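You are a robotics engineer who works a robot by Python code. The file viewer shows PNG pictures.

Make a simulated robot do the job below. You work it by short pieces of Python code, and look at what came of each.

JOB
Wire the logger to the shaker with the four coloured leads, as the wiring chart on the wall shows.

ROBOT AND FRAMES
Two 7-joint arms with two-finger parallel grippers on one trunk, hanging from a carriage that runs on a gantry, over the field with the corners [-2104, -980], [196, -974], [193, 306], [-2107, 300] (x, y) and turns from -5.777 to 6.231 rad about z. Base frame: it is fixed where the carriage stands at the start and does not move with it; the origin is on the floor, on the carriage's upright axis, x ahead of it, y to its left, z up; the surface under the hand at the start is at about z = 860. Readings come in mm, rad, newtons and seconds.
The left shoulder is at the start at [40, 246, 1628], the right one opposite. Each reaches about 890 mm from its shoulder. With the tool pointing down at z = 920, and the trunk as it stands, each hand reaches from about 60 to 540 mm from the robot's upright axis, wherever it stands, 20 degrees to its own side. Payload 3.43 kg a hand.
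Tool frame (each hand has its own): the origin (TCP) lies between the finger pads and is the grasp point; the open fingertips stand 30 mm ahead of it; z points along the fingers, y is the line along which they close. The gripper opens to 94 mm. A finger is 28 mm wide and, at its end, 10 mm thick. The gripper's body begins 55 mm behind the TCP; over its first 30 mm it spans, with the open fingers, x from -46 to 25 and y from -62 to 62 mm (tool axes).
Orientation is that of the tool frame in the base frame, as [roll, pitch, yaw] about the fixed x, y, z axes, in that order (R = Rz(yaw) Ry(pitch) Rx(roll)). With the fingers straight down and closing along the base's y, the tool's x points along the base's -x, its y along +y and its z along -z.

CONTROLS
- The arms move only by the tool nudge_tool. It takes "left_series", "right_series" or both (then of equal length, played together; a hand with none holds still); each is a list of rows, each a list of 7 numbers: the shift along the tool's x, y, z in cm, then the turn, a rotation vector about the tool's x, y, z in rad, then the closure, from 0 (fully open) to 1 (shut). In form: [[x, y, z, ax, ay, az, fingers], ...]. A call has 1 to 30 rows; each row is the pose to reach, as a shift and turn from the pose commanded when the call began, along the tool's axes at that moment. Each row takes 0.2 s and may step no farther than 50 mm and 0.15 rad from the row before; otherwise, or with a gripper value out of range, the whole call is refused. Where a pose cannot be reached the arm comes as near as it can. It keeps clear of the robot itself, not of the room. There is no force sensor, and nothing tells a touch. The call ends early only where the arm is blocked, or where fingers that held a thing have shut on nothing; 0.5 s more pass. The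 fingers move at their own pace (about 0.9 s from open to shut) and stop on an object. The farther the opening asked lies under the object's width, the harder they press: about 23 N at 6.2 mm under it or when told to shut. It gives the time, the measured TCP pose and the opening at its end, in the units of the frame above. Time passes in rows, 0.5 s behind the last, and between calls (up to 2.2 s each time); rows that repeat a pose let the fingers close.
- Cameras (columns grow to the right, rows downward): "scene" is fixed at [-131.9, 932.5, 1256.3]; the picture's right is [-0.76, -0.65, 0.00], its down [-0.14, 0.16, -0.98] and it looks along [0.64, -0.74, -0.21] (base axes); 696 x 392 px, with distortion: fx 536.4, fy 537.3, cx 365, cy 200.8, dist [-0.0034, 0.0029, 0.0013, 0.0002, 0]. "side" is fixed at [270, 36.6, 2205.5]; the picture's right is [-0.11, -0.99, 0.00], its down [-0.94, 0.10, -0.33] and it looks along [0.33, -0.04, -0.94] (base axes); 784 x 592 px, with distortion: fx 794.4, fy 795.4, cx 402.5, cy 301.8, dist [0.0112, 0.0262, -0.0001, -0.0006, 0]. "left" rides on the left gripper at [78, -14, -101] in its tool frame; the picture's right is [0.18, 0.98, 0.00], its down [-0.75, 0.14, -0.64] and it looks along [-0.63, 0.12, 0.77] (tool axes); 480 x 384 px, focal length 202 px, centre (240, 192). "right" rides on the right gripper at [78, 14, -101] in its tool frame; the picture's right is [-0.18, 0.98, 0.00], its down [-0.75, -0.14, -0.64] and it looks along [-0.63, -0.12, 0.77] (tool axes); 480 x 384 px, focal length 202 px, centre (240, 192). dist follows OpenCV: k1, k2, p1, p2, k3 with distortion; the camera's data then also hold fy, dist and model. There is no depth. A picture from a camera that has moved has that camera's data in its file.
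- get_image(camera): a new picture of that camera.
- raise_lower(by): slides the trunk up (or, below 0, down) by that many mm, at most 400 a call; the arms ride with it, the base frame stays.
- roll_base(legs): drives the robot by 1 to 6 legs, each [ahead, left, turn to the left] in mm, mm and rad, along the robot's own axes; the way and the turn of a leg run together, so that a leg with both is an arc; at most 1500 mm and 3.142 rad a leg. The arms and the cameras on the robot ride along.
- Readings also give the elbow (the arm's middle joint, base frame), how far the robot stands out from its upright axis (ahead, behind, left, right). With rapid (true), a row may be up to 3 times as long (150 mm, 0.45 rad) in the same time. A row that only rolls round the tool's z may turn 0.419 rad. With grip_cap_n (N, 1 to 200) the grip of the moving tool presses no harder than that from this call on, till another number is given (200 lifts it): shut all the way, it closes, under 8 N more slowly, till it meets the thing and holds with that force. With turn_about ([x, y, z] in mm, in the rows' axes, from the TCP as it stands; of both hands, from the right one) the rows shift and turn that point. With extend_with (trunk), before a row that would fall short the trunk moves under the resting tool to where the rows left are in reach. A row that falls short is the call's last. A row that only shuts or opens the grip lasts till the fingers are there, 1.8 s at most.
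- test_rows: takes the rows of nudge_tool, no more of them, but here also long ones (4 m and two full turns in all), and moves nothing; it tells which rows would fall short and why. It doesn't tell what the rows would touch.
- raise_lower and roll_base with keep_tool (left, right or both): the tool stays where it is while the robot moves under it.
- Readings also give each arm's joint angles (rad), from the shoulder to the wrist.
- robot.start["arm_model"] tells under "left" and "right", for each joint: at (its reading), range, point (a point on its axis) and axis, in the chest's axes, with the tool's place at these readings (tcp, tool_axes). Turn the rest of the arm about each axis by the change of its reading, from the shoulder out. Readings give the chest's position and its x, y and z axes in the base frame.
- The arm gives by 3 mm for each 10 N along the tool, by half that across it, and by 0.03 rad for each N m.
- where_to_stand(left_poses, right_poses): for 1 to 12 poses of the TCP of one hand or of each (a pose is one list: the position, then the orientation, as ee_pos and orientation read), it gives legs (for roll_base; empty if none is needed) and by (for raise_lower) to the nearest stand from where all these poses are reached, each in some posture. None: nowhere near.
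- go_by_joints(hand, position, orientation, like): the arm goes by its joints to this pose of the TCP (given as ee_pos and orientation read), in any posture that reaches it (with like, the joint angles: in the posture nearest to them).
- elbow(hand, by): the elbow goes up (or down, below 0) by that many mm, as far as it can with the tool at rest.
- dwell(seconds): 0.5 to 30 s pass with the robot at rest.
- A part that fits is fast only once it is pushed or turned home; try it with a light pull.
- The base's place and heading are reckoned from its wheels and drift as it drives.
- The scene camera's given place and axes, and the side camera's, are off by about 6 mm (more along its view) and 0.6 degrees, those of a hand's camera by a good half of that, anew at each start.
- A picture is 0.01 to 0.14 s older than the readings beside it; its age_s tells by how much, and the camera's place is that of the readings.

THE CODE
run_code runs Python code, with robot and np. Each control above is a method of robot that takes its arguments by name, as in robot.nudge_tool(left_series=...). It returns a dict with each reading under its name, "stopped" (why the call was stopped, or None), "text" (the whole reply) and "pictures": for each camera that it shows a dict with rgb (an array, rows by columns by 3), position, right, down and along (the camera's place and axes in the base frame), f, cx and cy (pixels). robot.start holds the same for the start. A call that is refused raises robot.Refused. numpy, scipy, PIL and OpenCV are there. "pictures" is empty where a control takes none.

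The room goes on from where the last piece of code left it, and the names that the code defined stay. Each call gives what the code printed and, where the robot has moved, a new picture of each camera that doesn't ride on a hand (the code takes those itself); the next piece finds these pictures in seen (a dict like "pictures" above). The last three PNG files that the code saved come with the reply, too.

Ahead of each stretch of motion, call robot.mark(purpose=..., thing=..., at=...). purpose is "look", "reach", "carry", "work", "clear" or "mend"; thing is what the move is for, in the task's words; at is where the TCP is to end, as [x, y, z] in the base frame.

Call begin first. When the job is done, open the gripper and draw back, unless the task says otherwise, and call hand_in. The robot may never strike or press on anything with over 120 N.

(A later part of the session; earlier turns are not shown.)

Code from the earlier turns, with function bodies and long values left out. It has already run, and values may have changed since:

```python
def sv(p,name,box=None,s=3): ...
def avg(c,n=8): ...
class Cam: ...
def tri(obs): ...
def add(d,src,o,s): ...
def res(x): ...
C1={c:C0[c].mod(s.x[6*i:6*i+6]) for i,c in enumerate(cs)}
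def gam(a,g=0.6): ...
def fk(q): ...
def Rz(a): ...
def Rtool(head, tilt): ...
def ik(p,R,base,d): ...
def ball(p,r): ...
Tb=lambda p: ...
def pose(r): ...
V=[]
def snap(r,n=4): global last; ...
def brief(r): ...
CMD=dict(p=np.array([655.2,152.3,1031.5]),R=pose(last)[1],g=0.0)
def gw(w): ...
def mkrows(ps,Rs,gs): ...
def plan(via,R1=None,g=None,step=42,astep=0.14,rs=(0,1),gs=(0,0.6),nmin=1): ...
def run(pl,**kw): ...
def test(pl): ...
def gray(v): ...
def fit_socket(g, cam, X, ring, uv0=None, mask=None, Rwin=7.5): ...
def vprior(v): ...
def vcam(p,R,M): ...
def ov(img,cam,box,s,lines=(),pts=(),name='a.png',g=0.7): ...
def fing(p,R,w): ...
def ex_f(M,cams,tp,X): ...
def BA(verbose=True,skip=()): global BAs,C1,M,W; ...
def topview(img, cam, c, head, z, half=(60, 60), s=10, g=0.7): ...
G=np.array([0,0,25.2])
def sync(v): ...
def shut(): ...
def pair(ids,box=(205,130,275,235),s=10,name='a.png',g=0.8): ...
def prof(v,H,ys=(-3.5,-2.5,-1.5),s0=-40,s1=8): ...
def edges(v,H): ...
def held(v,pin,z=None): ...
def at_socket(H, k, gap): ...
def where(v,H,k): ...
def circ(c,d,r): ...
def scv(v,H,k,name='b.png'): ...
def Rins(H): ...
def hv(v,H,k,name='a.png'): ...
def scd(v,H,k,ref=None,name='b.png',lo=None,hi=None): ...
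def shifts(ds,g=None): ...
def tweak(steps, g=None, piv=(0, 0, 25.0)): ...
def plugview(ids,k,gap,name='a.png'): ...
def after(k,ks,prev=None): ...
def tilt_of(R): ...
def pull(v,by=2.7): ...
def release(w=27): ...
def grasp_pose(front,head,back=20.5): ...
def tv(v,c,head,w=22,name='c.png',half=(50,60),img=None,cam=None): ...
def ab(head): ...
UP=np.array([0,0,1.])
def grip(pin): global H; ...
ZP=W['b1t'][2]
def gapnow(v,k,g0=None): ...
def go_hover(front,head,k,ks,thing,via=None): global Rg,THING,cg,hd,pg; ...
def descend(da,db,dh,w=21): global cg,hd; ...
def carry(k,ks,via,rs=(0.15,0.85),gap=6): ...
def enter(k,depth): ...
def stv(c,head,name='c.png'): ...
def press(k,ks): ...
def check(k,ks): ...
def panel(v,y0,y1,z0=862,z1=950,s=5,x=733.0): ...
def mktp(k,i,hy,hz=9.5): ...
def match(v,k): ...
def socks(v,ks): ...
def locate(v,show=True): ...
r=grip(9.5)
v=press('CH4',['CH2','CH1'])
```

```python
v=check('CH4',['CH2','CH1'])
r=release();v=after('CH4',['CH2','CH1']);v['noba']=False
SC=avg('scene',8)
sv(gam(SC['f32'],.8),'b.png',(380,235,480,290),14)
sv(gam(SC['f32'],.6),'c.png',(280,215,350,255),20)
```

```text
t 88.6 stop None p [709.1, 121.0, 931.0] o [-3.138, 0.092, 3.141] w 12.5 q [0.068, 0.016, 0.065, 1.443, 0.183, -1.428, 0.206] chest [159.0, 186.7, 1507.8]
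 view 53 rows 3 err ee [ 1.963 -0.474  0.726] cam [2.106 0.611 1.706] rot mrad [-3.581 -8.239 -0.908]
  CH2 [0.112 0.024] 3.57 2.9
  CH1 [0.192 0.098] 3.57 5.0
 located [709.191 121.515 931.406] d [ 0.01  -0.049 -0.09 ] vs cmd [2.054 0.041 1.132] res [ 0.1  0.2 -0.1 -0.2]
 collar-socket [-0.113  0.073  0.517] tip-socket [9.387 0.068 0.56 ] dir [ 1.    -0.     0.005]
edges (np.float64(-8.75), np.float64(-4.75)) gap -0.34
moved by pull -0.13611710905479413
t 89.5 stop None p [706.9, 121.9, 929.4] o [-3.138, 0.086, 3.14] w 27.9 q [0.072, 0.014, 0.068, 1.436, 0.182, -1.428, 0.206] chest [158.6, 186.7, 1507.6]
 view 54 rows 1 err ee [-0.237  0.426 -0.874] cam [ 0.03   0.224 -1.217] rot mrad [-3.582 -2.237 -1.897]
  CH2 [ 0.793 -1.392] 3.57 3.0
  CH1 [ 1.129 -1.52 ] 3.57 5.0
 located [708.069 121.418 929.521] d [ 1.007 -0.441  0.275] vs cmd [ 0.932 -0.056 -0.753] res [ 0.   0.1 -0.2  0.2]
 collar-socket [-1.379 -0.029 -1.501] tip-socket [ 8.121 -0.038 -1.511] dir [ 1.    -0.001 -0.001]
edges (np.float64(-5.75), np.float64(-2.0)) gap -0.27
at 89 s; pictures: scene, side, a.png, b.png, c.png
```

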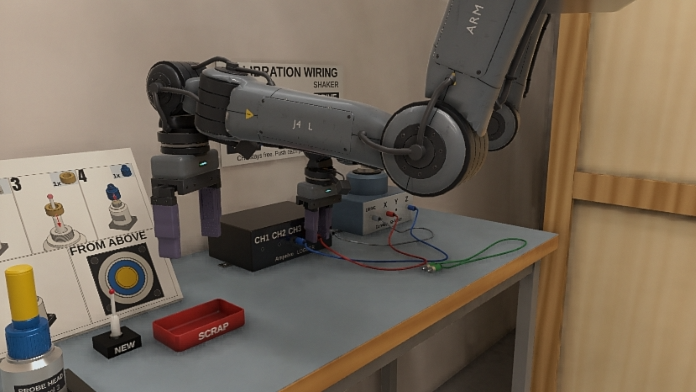

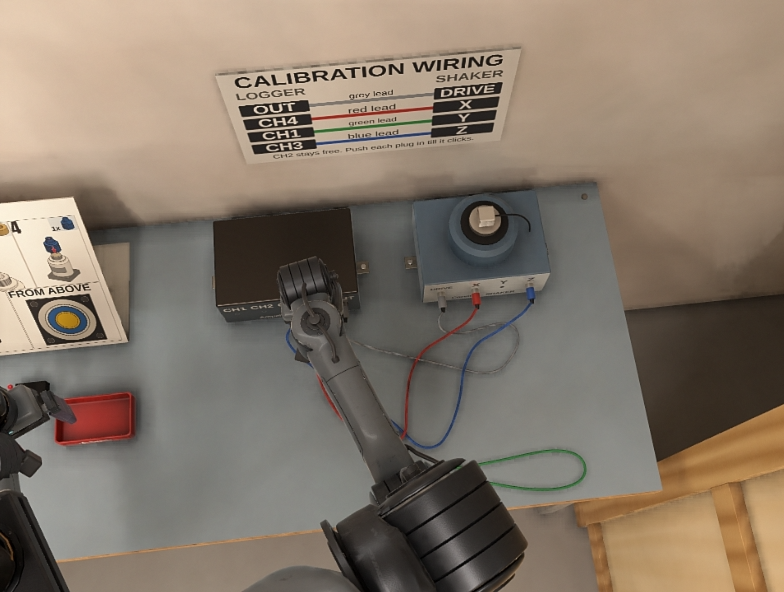

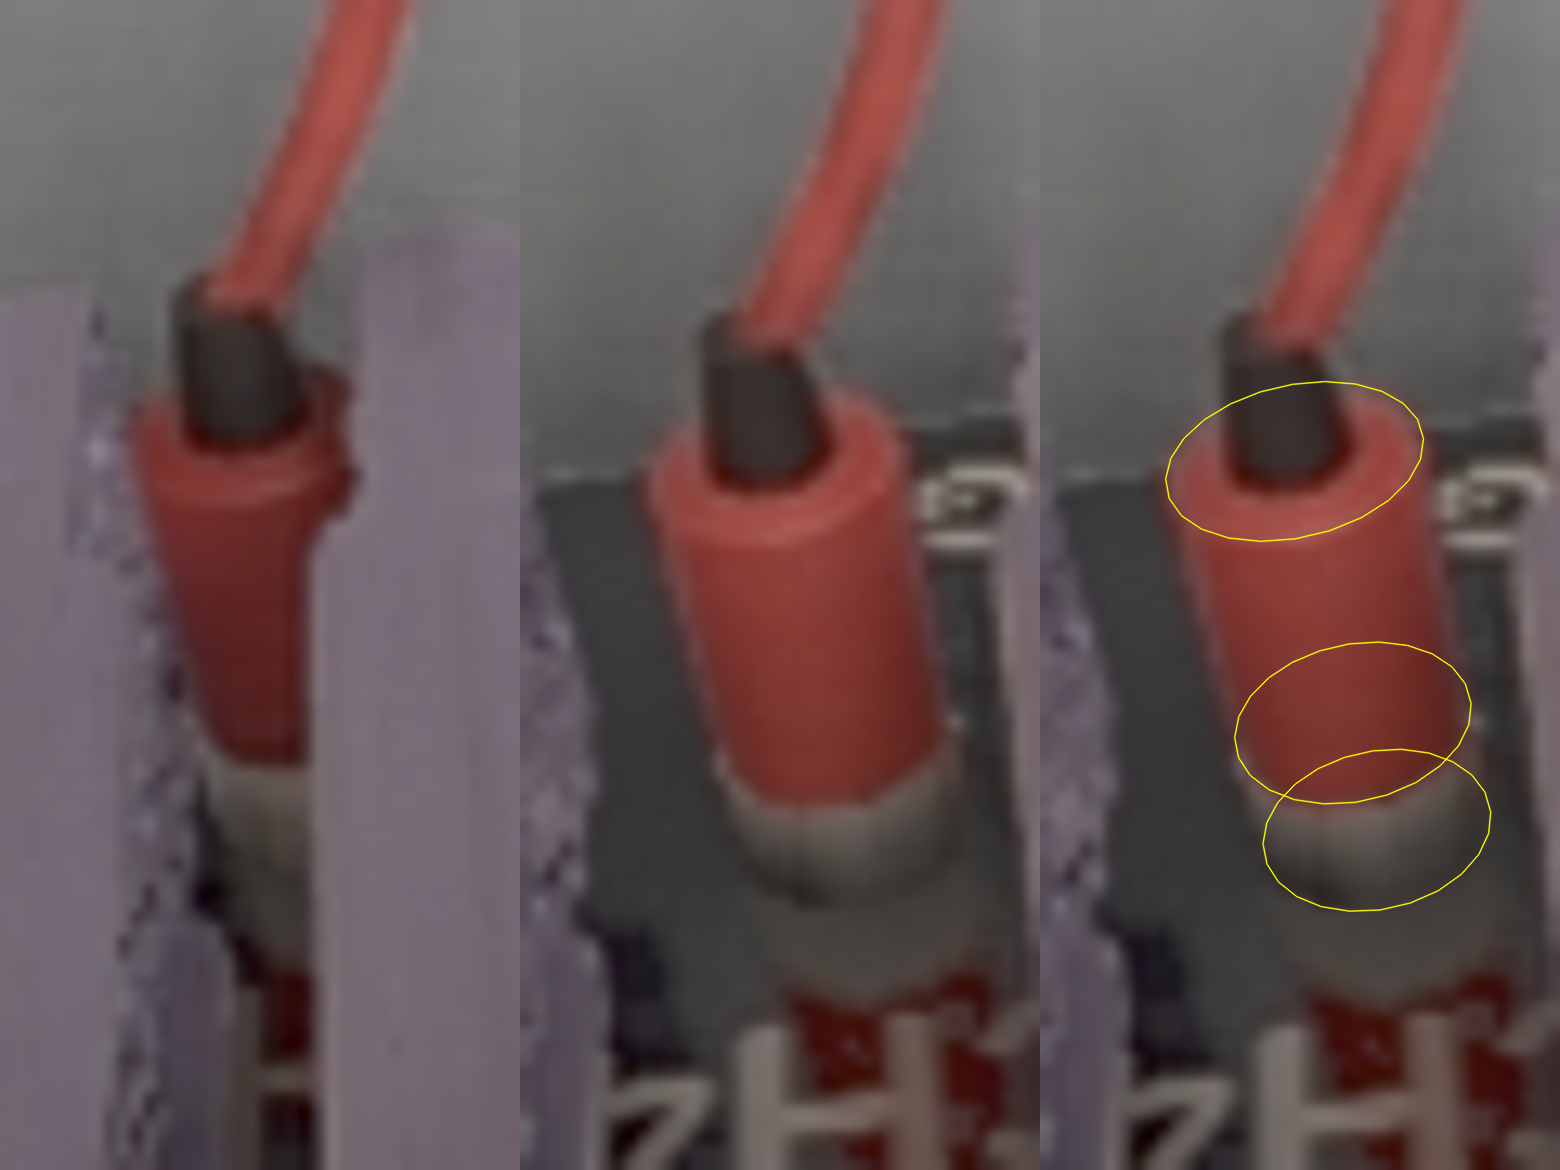

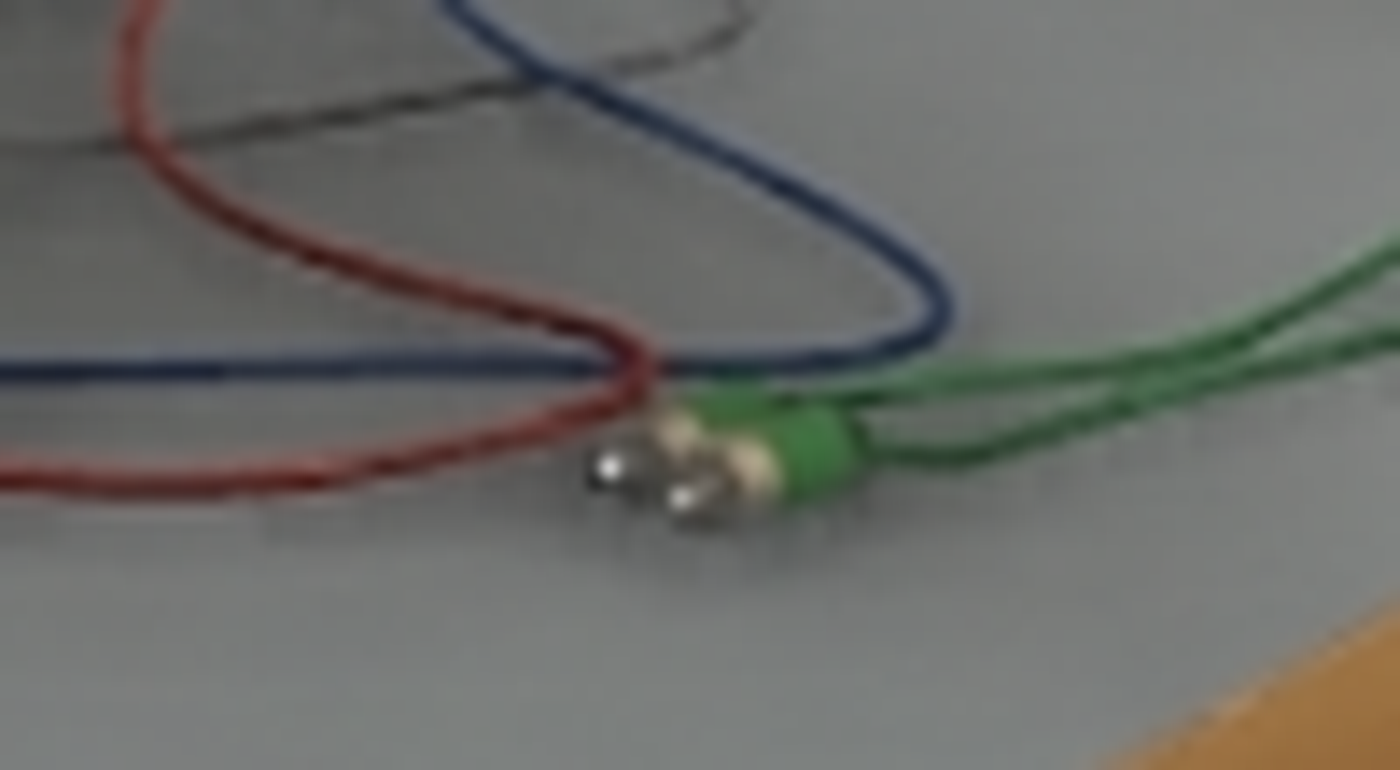

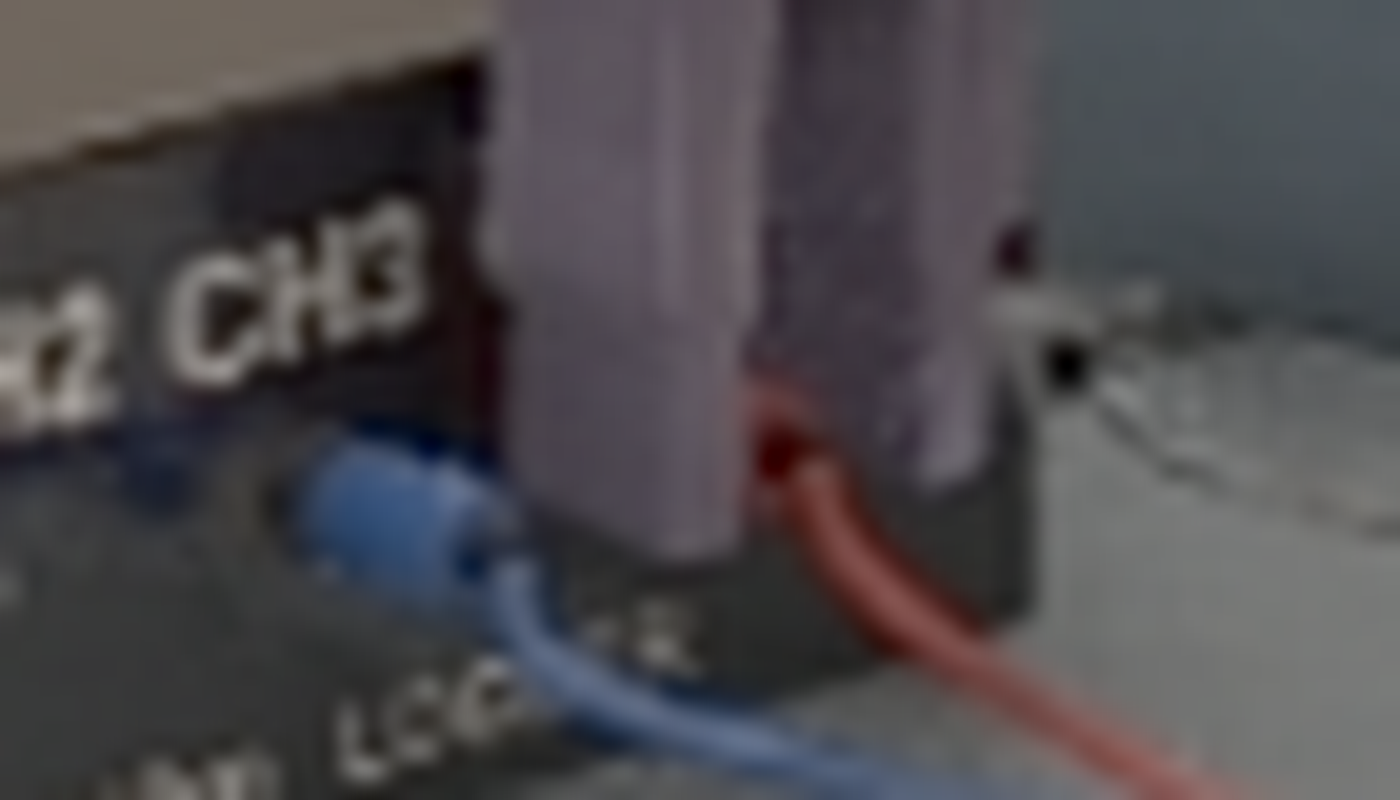

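```python
for uv in ((606,468),(680,497)): print(C1['scene'].plane(np.array(uv)/14+(380,235),ZP))
for uv in ((400,465),(520,435),(620,400),(645,365),(900,345)): print('cable',C1['scene'].plane(np.array(uv)/14+(380,235),864.3))
THING='green lead';hd=1.48
pg,Rg=grasp_pose(np.array([468,41.]),hd);cg=pg+Rg@G
CMD['p']=v['pe'].copy()
robot.mark(purpose='reach',thing=THING,at=pg.round().tolist())
hov=pg+[0,0,32]+36*ab(hd)[0]
pl=plan([CMD['p']+[-10,0,22],(CMD['p']+hov)/2+[0,0,26],hov],Rg,gw(22),rs=(0.2,0.95),gs=(0.4,0.8),step=38)
t=test(pl);assert 'every row' in t['text']
r=run(pl);v=V[-1];sv(v['img'],'b.png',None,2.5);locate(v);tv(v,cg,hd,21,half=(70,70));
```

```text
[468.133  51.518 869.232]
[452.83   54.664 869.232]
cable [500.03   59.468 864.3  ]
cable [494.034  36.602 864.3  ]
cable [491.541  13.312 864.3  ]
cable [497.874  -2.889 864.3  ]
cable [472.792 -37.393 864.3  ]
every row is in reach
t 92.6 stop None p [467.9, 53.5, 926.6] o [-3.139, 0.088, -1.661] w 22.0 q [-0.593, -0.113, 0.251, 1.991, -0.581, -1.325, -0.728] chest [157.8, 185.3, 1508.5]
 view 55 rows 14 err ee [-1.3   -0.681  0.27 ] cam [-2.76   0.287  0.287] rot mrad [-2.225 -2.391  0.362]
 located [467.169  54.029 926.649] d [0. 0. 0.] vs cmd [-2.031 -0.152  0.319] res []
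at 93 s; pictures: scene, side, b.png, c.png
```

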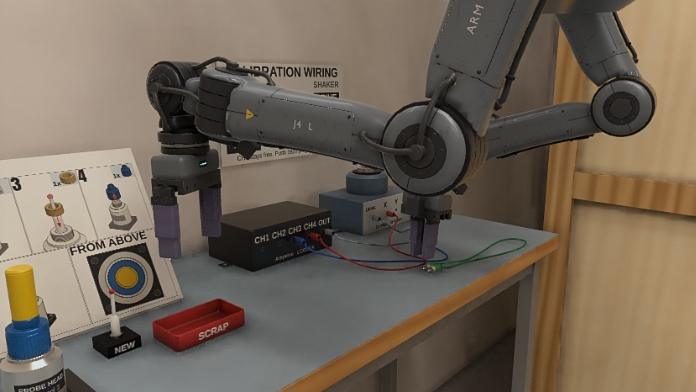

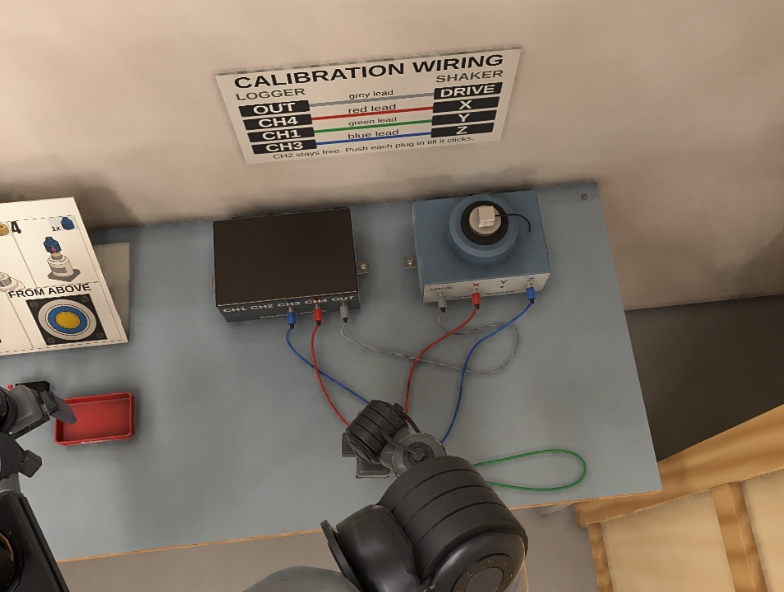

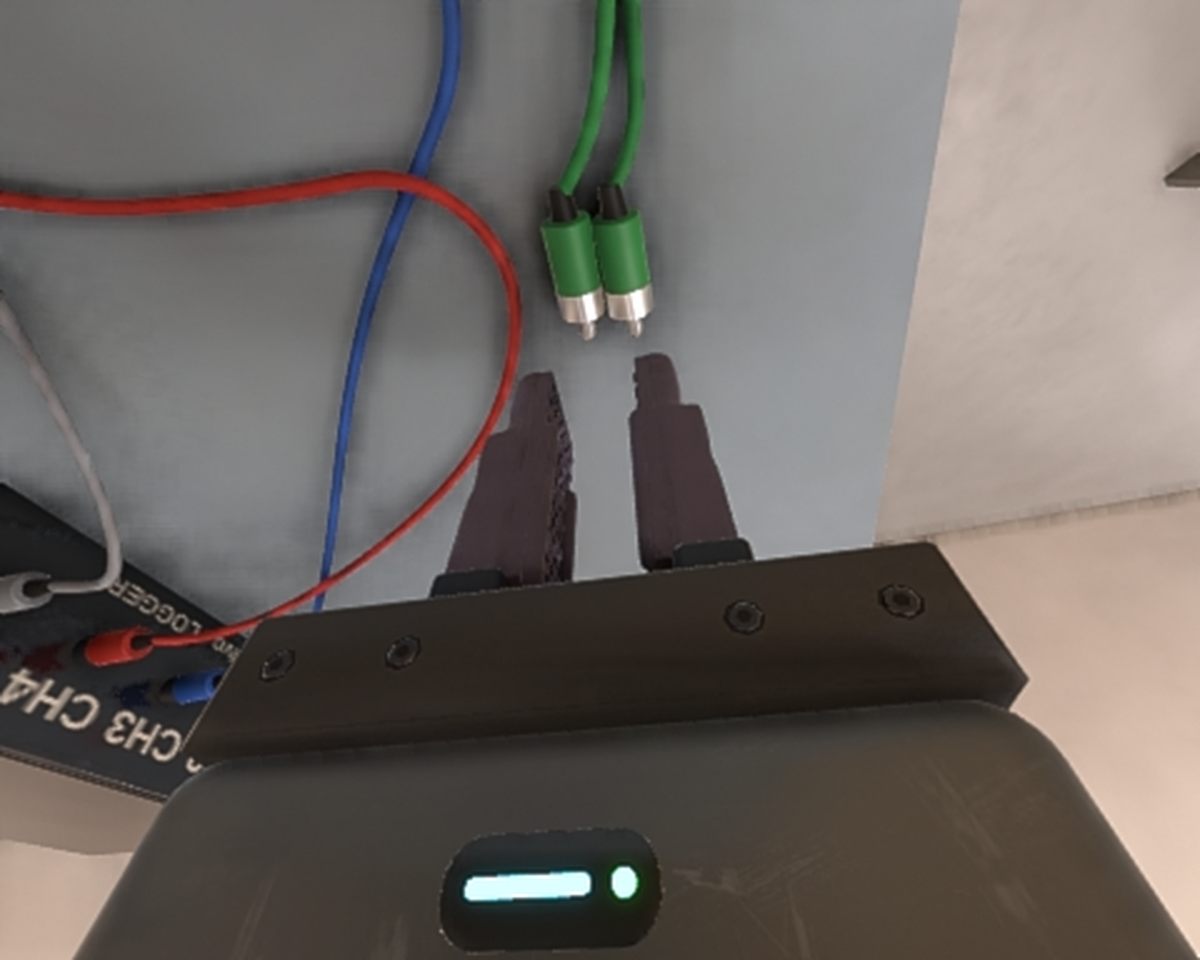

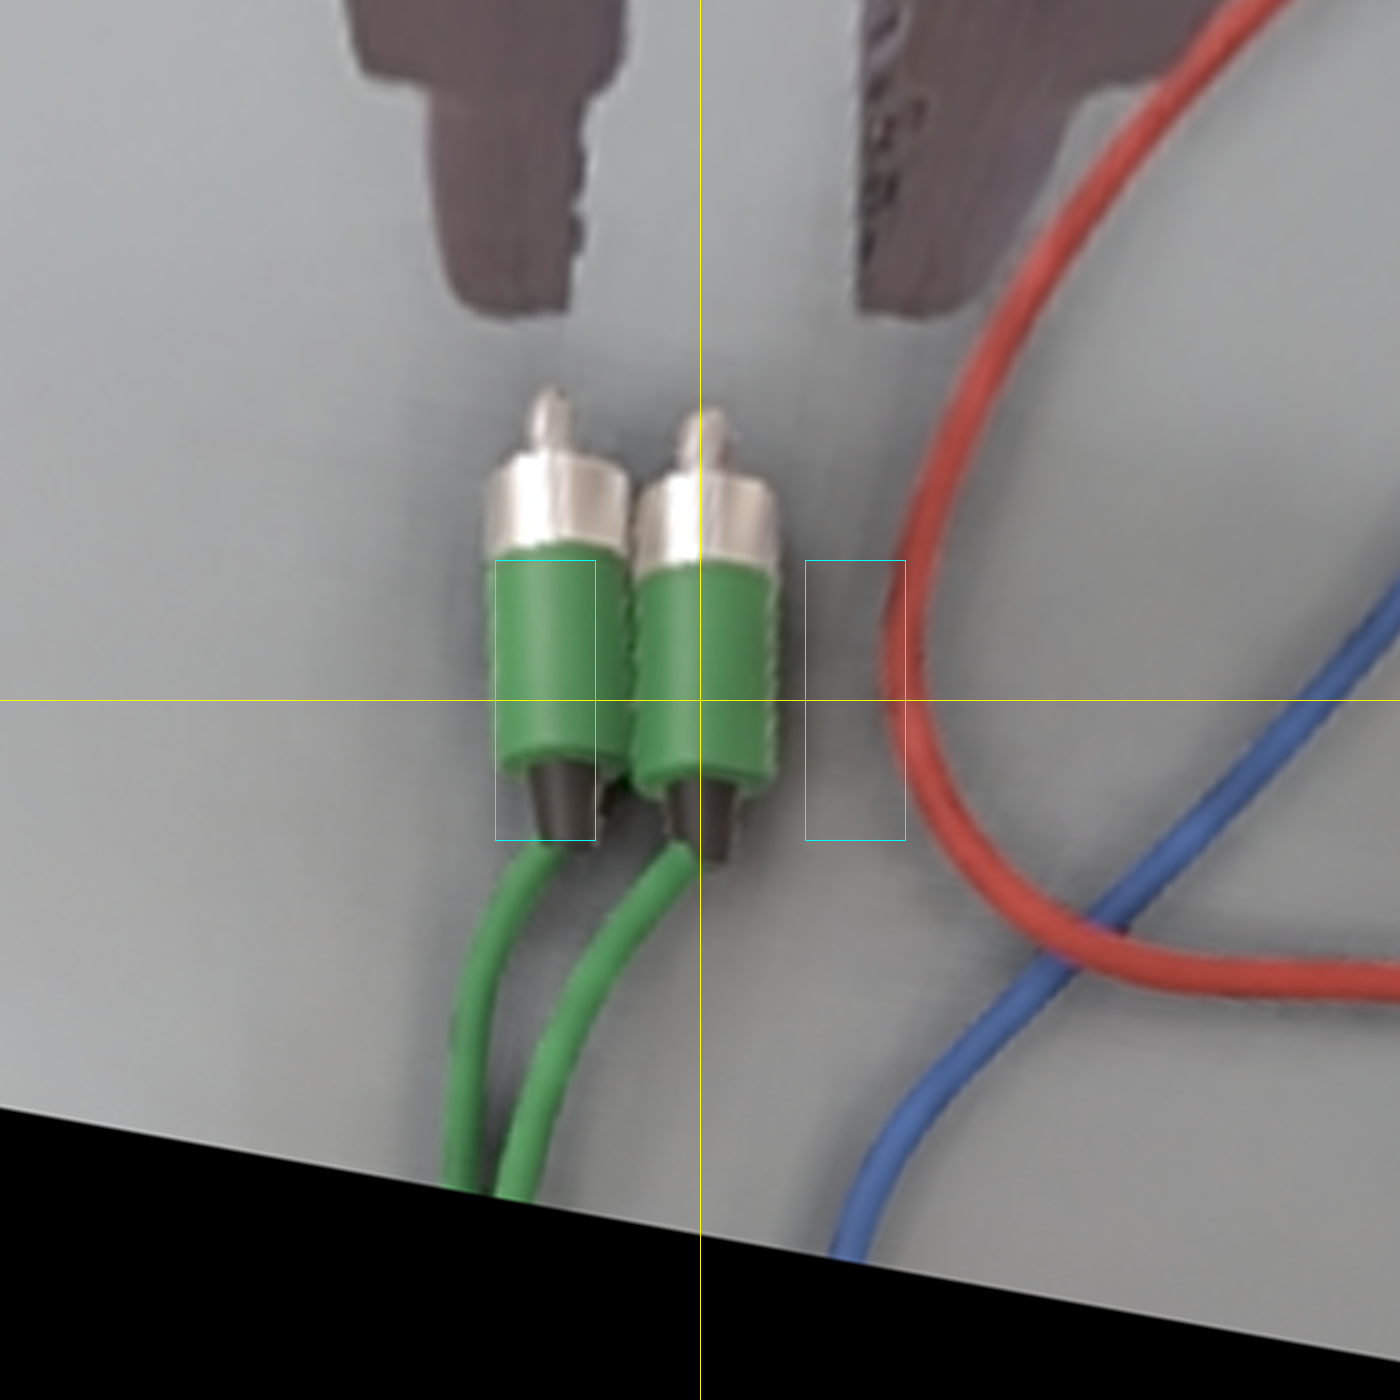

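```python
a_,b_=ab(hd);CMD['p']=v['pe'].copy()
def gp(a,b,z=0): return cg+a*a_+b*b_+z*UP-Rg@G
ps=[gp(39.3,3.5,24),gp(39.3,4.3,15),gp(39.3,4.3,10)]
r=run((ps+[gp(39.3,4.3,6.5),gp(39.3,4.3,3),gp(39.3,4.3,0.7)],[Rg]*6,[gw(12.6)]*6))
v=V[-1];locate(v);tv(v,cg,hd,21,half=(60,60));
```

```text
t 94.2 stop None p [473.9, 58.1, 895.0] o [-3.139, 0.088, -1.661] w 12.7 q [-0.564, -0.04, 0.185, 1.88, -0.482, -1.25, -0.74] chest [158.4, 187.4, 1507.5]
 view 56 rows 6 err ee [ 0.118  1.023 -0.03 ] cam [-0.441  0.69  -0.713] rot mrad [-2.225 -2.391  0.362]
 located [473.632  57.939 894.666] d [0. 0. 0.] vs cmd [-0.149  0.862 -0.364] res []
at 94 s; pictures: scene, side, c.png
```

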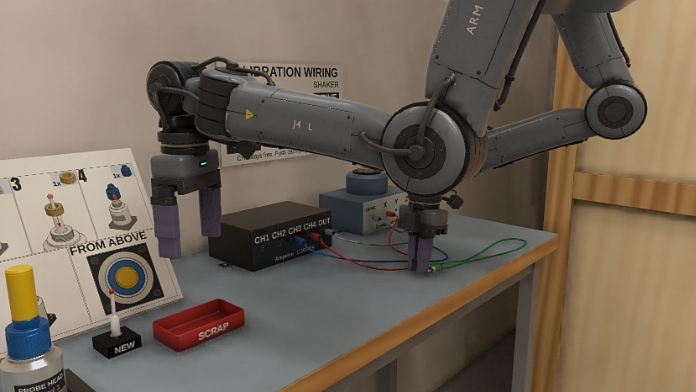

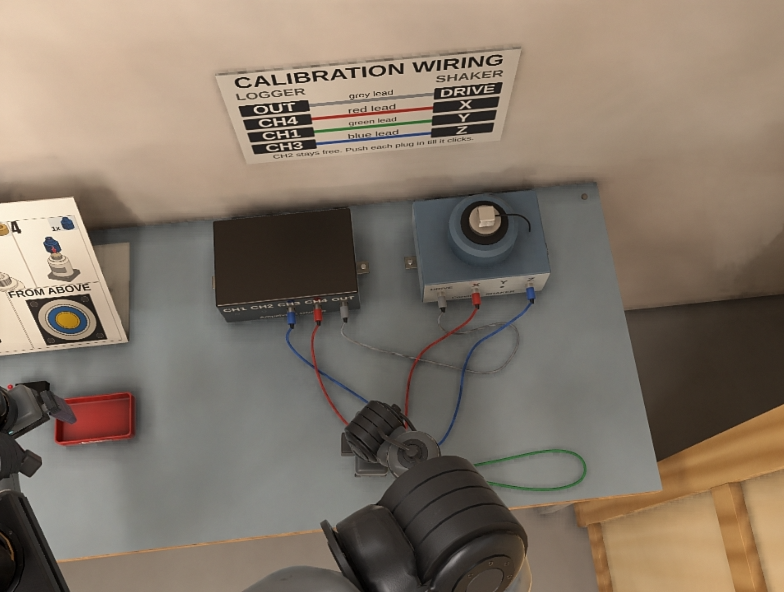

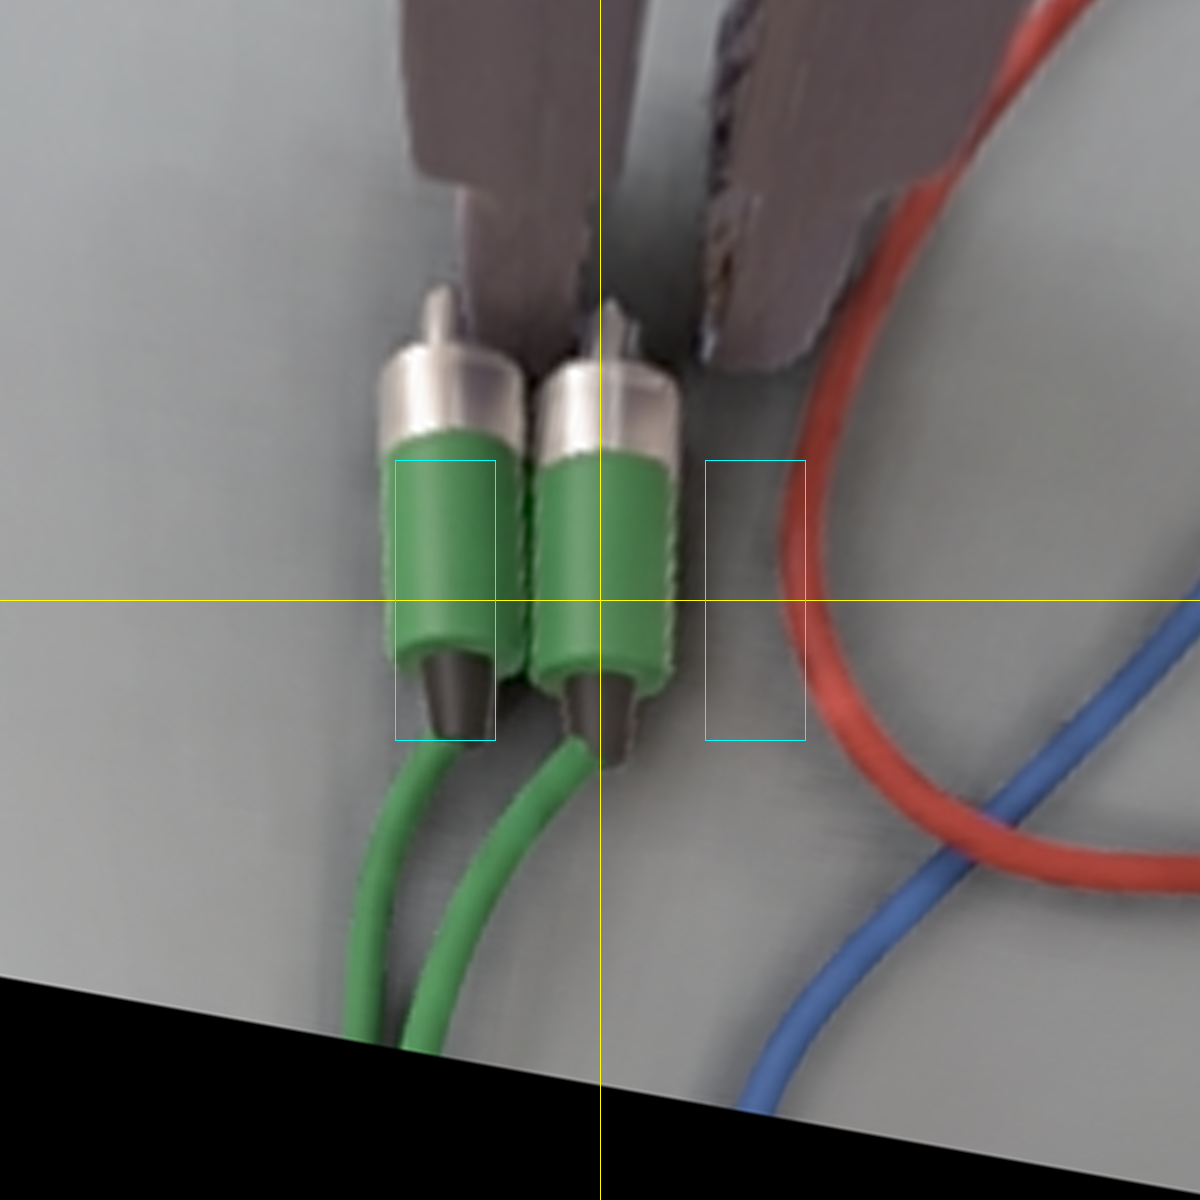

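```python
r=run(([gp(38.4,3.5,0.7),gp(38,1.6,0.7),gp(37.7,-0.5,0.7),gp(37.4,-2.7,0.7),gp(37.2,-4.7,0.7)],[Rg]*5,[gw(w) for w in (17,21.5,26,30,30)]))
v=V[-1];locate(v);tv(v,cg,hd,19,half=(60,60));
```

```text
t 95.6 stop None p [464.9, 57.6, 894.4] o [-3.139, 0.088, -1.661] w 29.9 q [-0.59, -0.031, 0.168, 1.892, -0.468, -1.237, -0.735] chest [158.3, 187.4, 1507.5]
 view 57 rows 5 err ee [ 0.272  1.798 -0.63 ] cam [-1.488  1.566  0.087] rot mrad [-2.225 -2.391  0.362]
 located [464.008  57.505 894.776] d [0. 0. 0.] vs cmd [-0.62   1.704 -0.254] res []
at 96 s; pictures: scene, side, c.png
```

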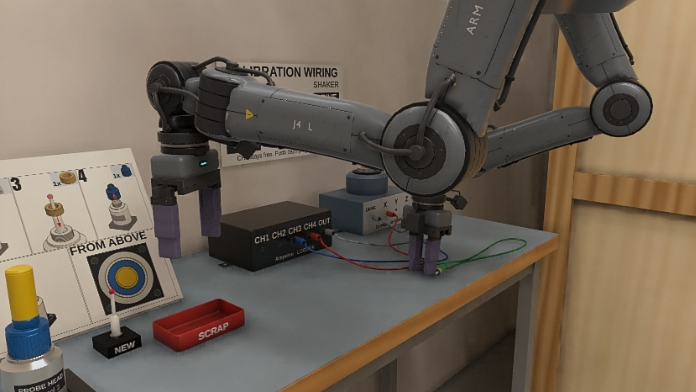

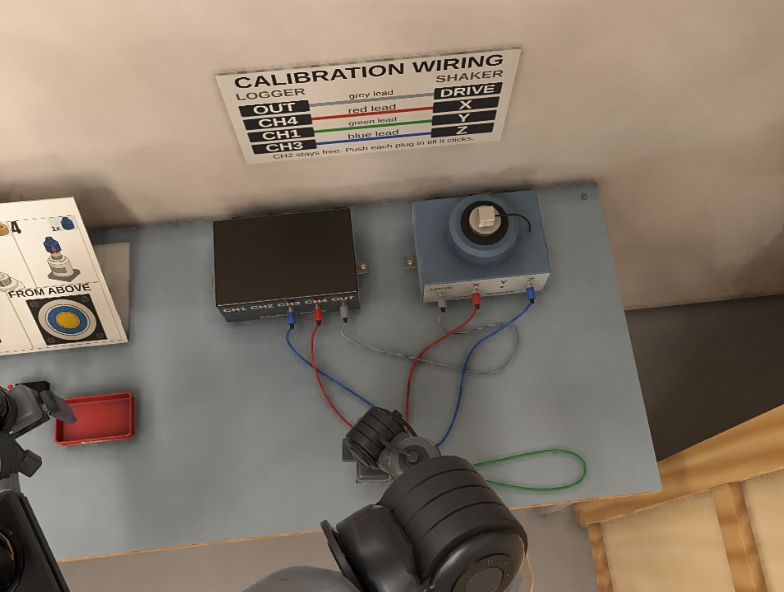

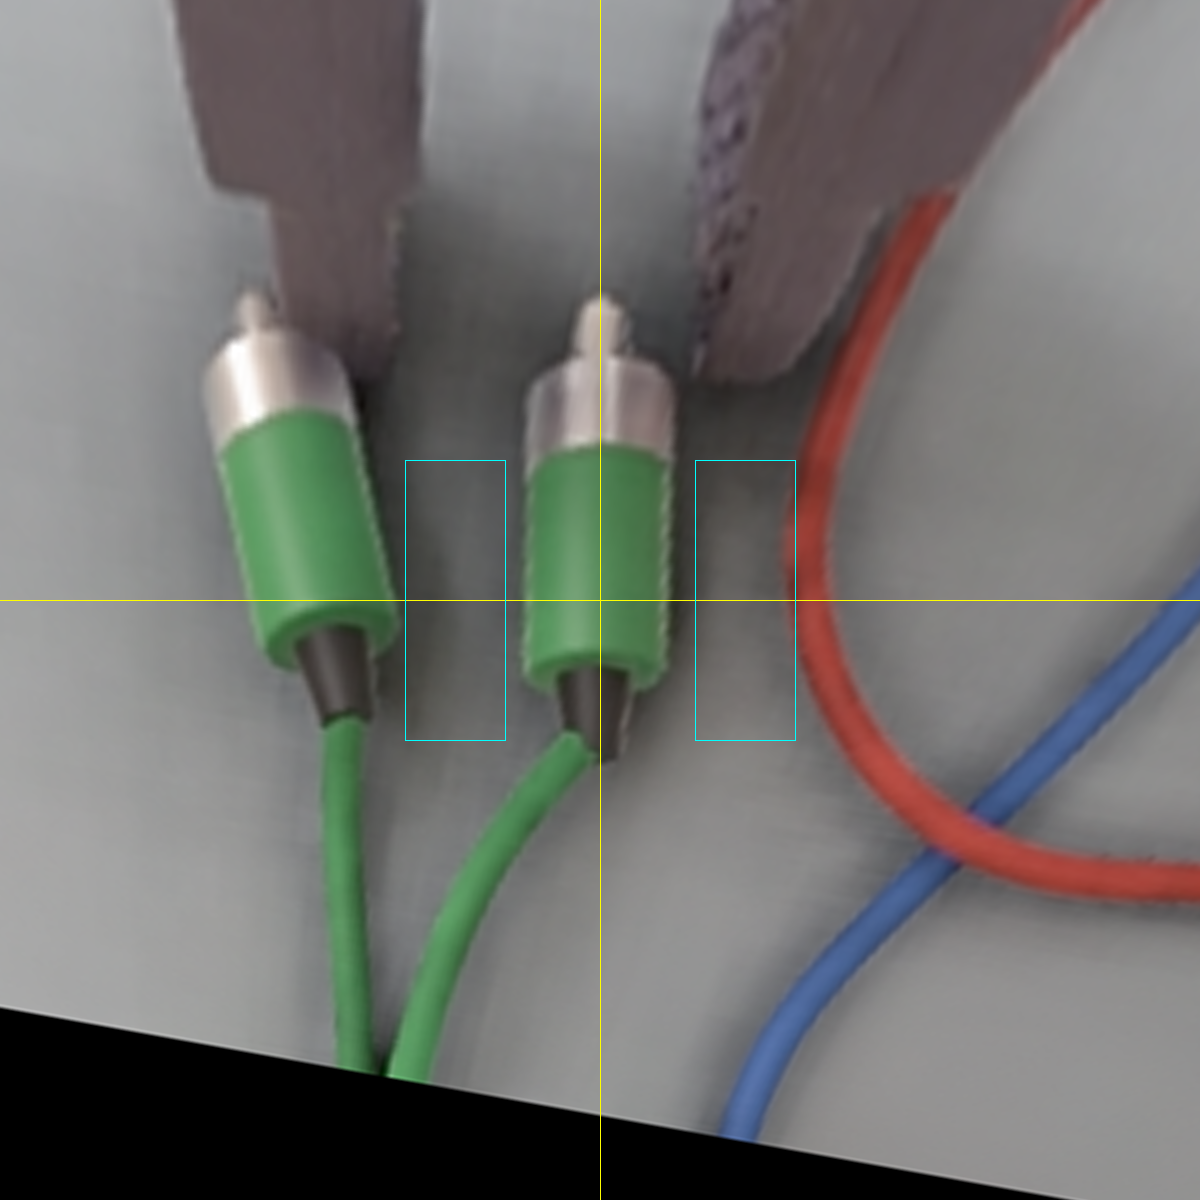

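```python
CMD['p']=(v['pe']+CMD['p'])/2
r=run(([gp(38.3,-2.5,0.7),gp(38,-0.8,0.7),gp(36,-0.2,0.6),gp(29,-0.2,0.5),gp(19,-0.2,0.3),gp(9,-0.2,0.1),gp(3,-0.2,0),gp(0.3,-0.2,0)],[Rg]*8,[gw(w) for w in (24,19.3,19.3,19.3,19.3,19.3,19.3,19.3)]))
v=V[-1];locate(v);tv(v,v['pe']+v['Re']@G,hd,19,half=(60,60));
```

```text
t 97.7 stop None p [467.6, 19.0, 894.0] o [-3.139, 0.088, -1.661] w 18.5 q [-0.593, -0.089, 0.332, 1.89, -0.613, -1.22, -0.764] chest [158.3, 187.4, 1507.5]
 view 58 rows 8 err ee [ 1.836  0.354 -0.33 ] cam [-0.123 -0.978 -0.213] rot mrad [-2.225 -2.391  0.362]
 located [466.621  18.372 894.094] d [0. 0. 0.] vs cmd [ 0.857 -0.274 -0.236] res []
at 98 s; pictures: scene, side, c.png
```

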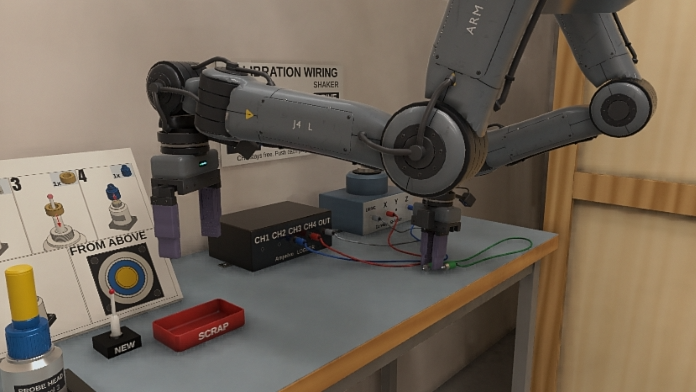

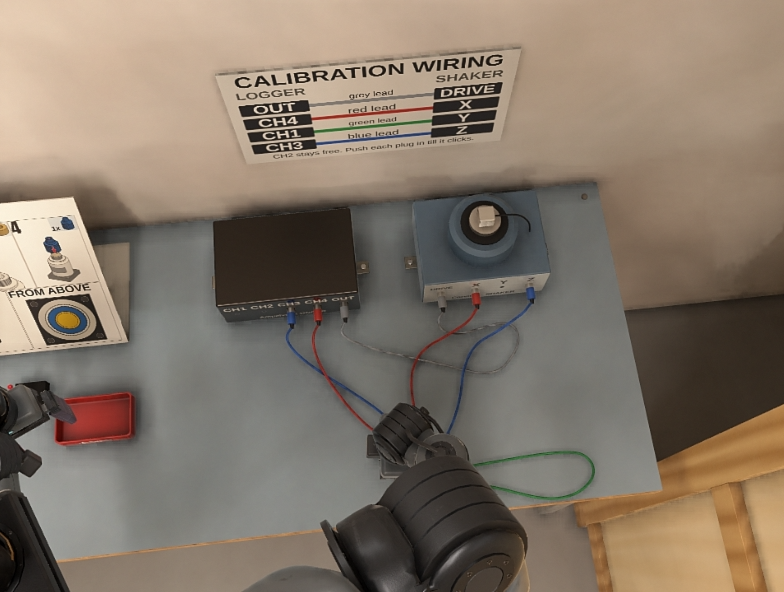

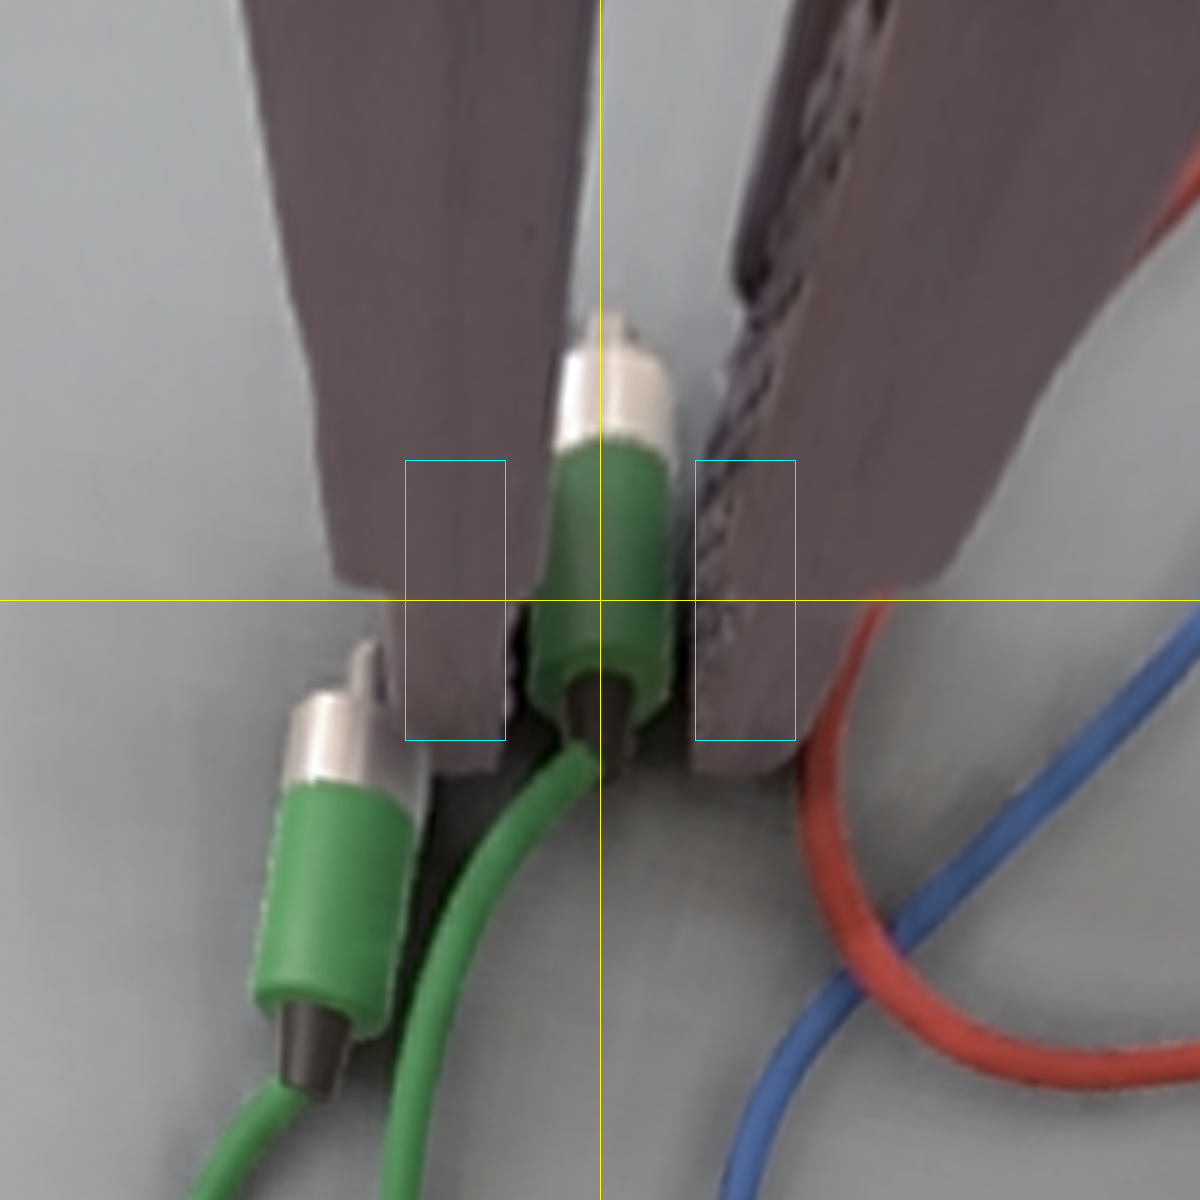

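```python
r=grip(9.5)
assert 12.2<r['right_gripper_width']<14.5
v=carry('Y',['tX','tDRIVE'],lambda pp:[[590,-25,960],pp+[-26,25,18]],rs=(0.12,0.8))
sv(v['img'],'c.png',None,3)
```

```text
t 98.5 stop None p [467.5, 19.1, 893.9] o [-3.139, 0.088, -1.661] w 13.5 q [-0.593, -0.089, 0.332, 1.89, -0.613, -1.22, -0.764] chest [158.4, 187.4, 1507.5]
 view 59 rows 1 err ee [ 1.736  0.454 -0.43 ] cam [-0.223 -0.878 -0.313] rot mrad [-2.225 -2.391  0.362]
held: G z 25.07877122792531 edges (np.float64(-9.75), np.float64(-1.25)) F [-18.925   0.     26.764] d [-0.996  0.     0.089] edges now (np.float64(-8.75), np.float64(-0.25))
every row is in reach
t 103.7 stop None p [697.0, -203.7, 932.0] o [-3.137, 0.09, 3.14] w 13.4 q [-0.208, 0.86, 0.119, 1.264, -1.082, -0.602, 1.415] chest [158.6, 187.7, 1508.5]
 view 60 rows 15 err ee [ 0.566 -0.262  1.549] cam [ 1.407 -1.665 -0.032] rot mrad [-4.575 -1.193 -2.003]
(np.float64(-8.75), np.float64(-0.5))
  tX [ 0.723 -0.192] ncc 0.997
  tDRIVE [ 0.623 -0.399] ncc 0.978
 located [ 697.456 -204.87   931.316] d [ 0.057 -0.485  0.129] vs cmd [ 1.021 -1.432  0.865] res [-0.4 -0.4  0.2  0.4]
 collar-socket [-14.46   -1.579   0.881] tip-socket [-4.96  -1.6    0.889] dir [ 1.    -0.002  0.001]
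at 104 s; pictures: scene, side, a.png, b.png, c.png
```

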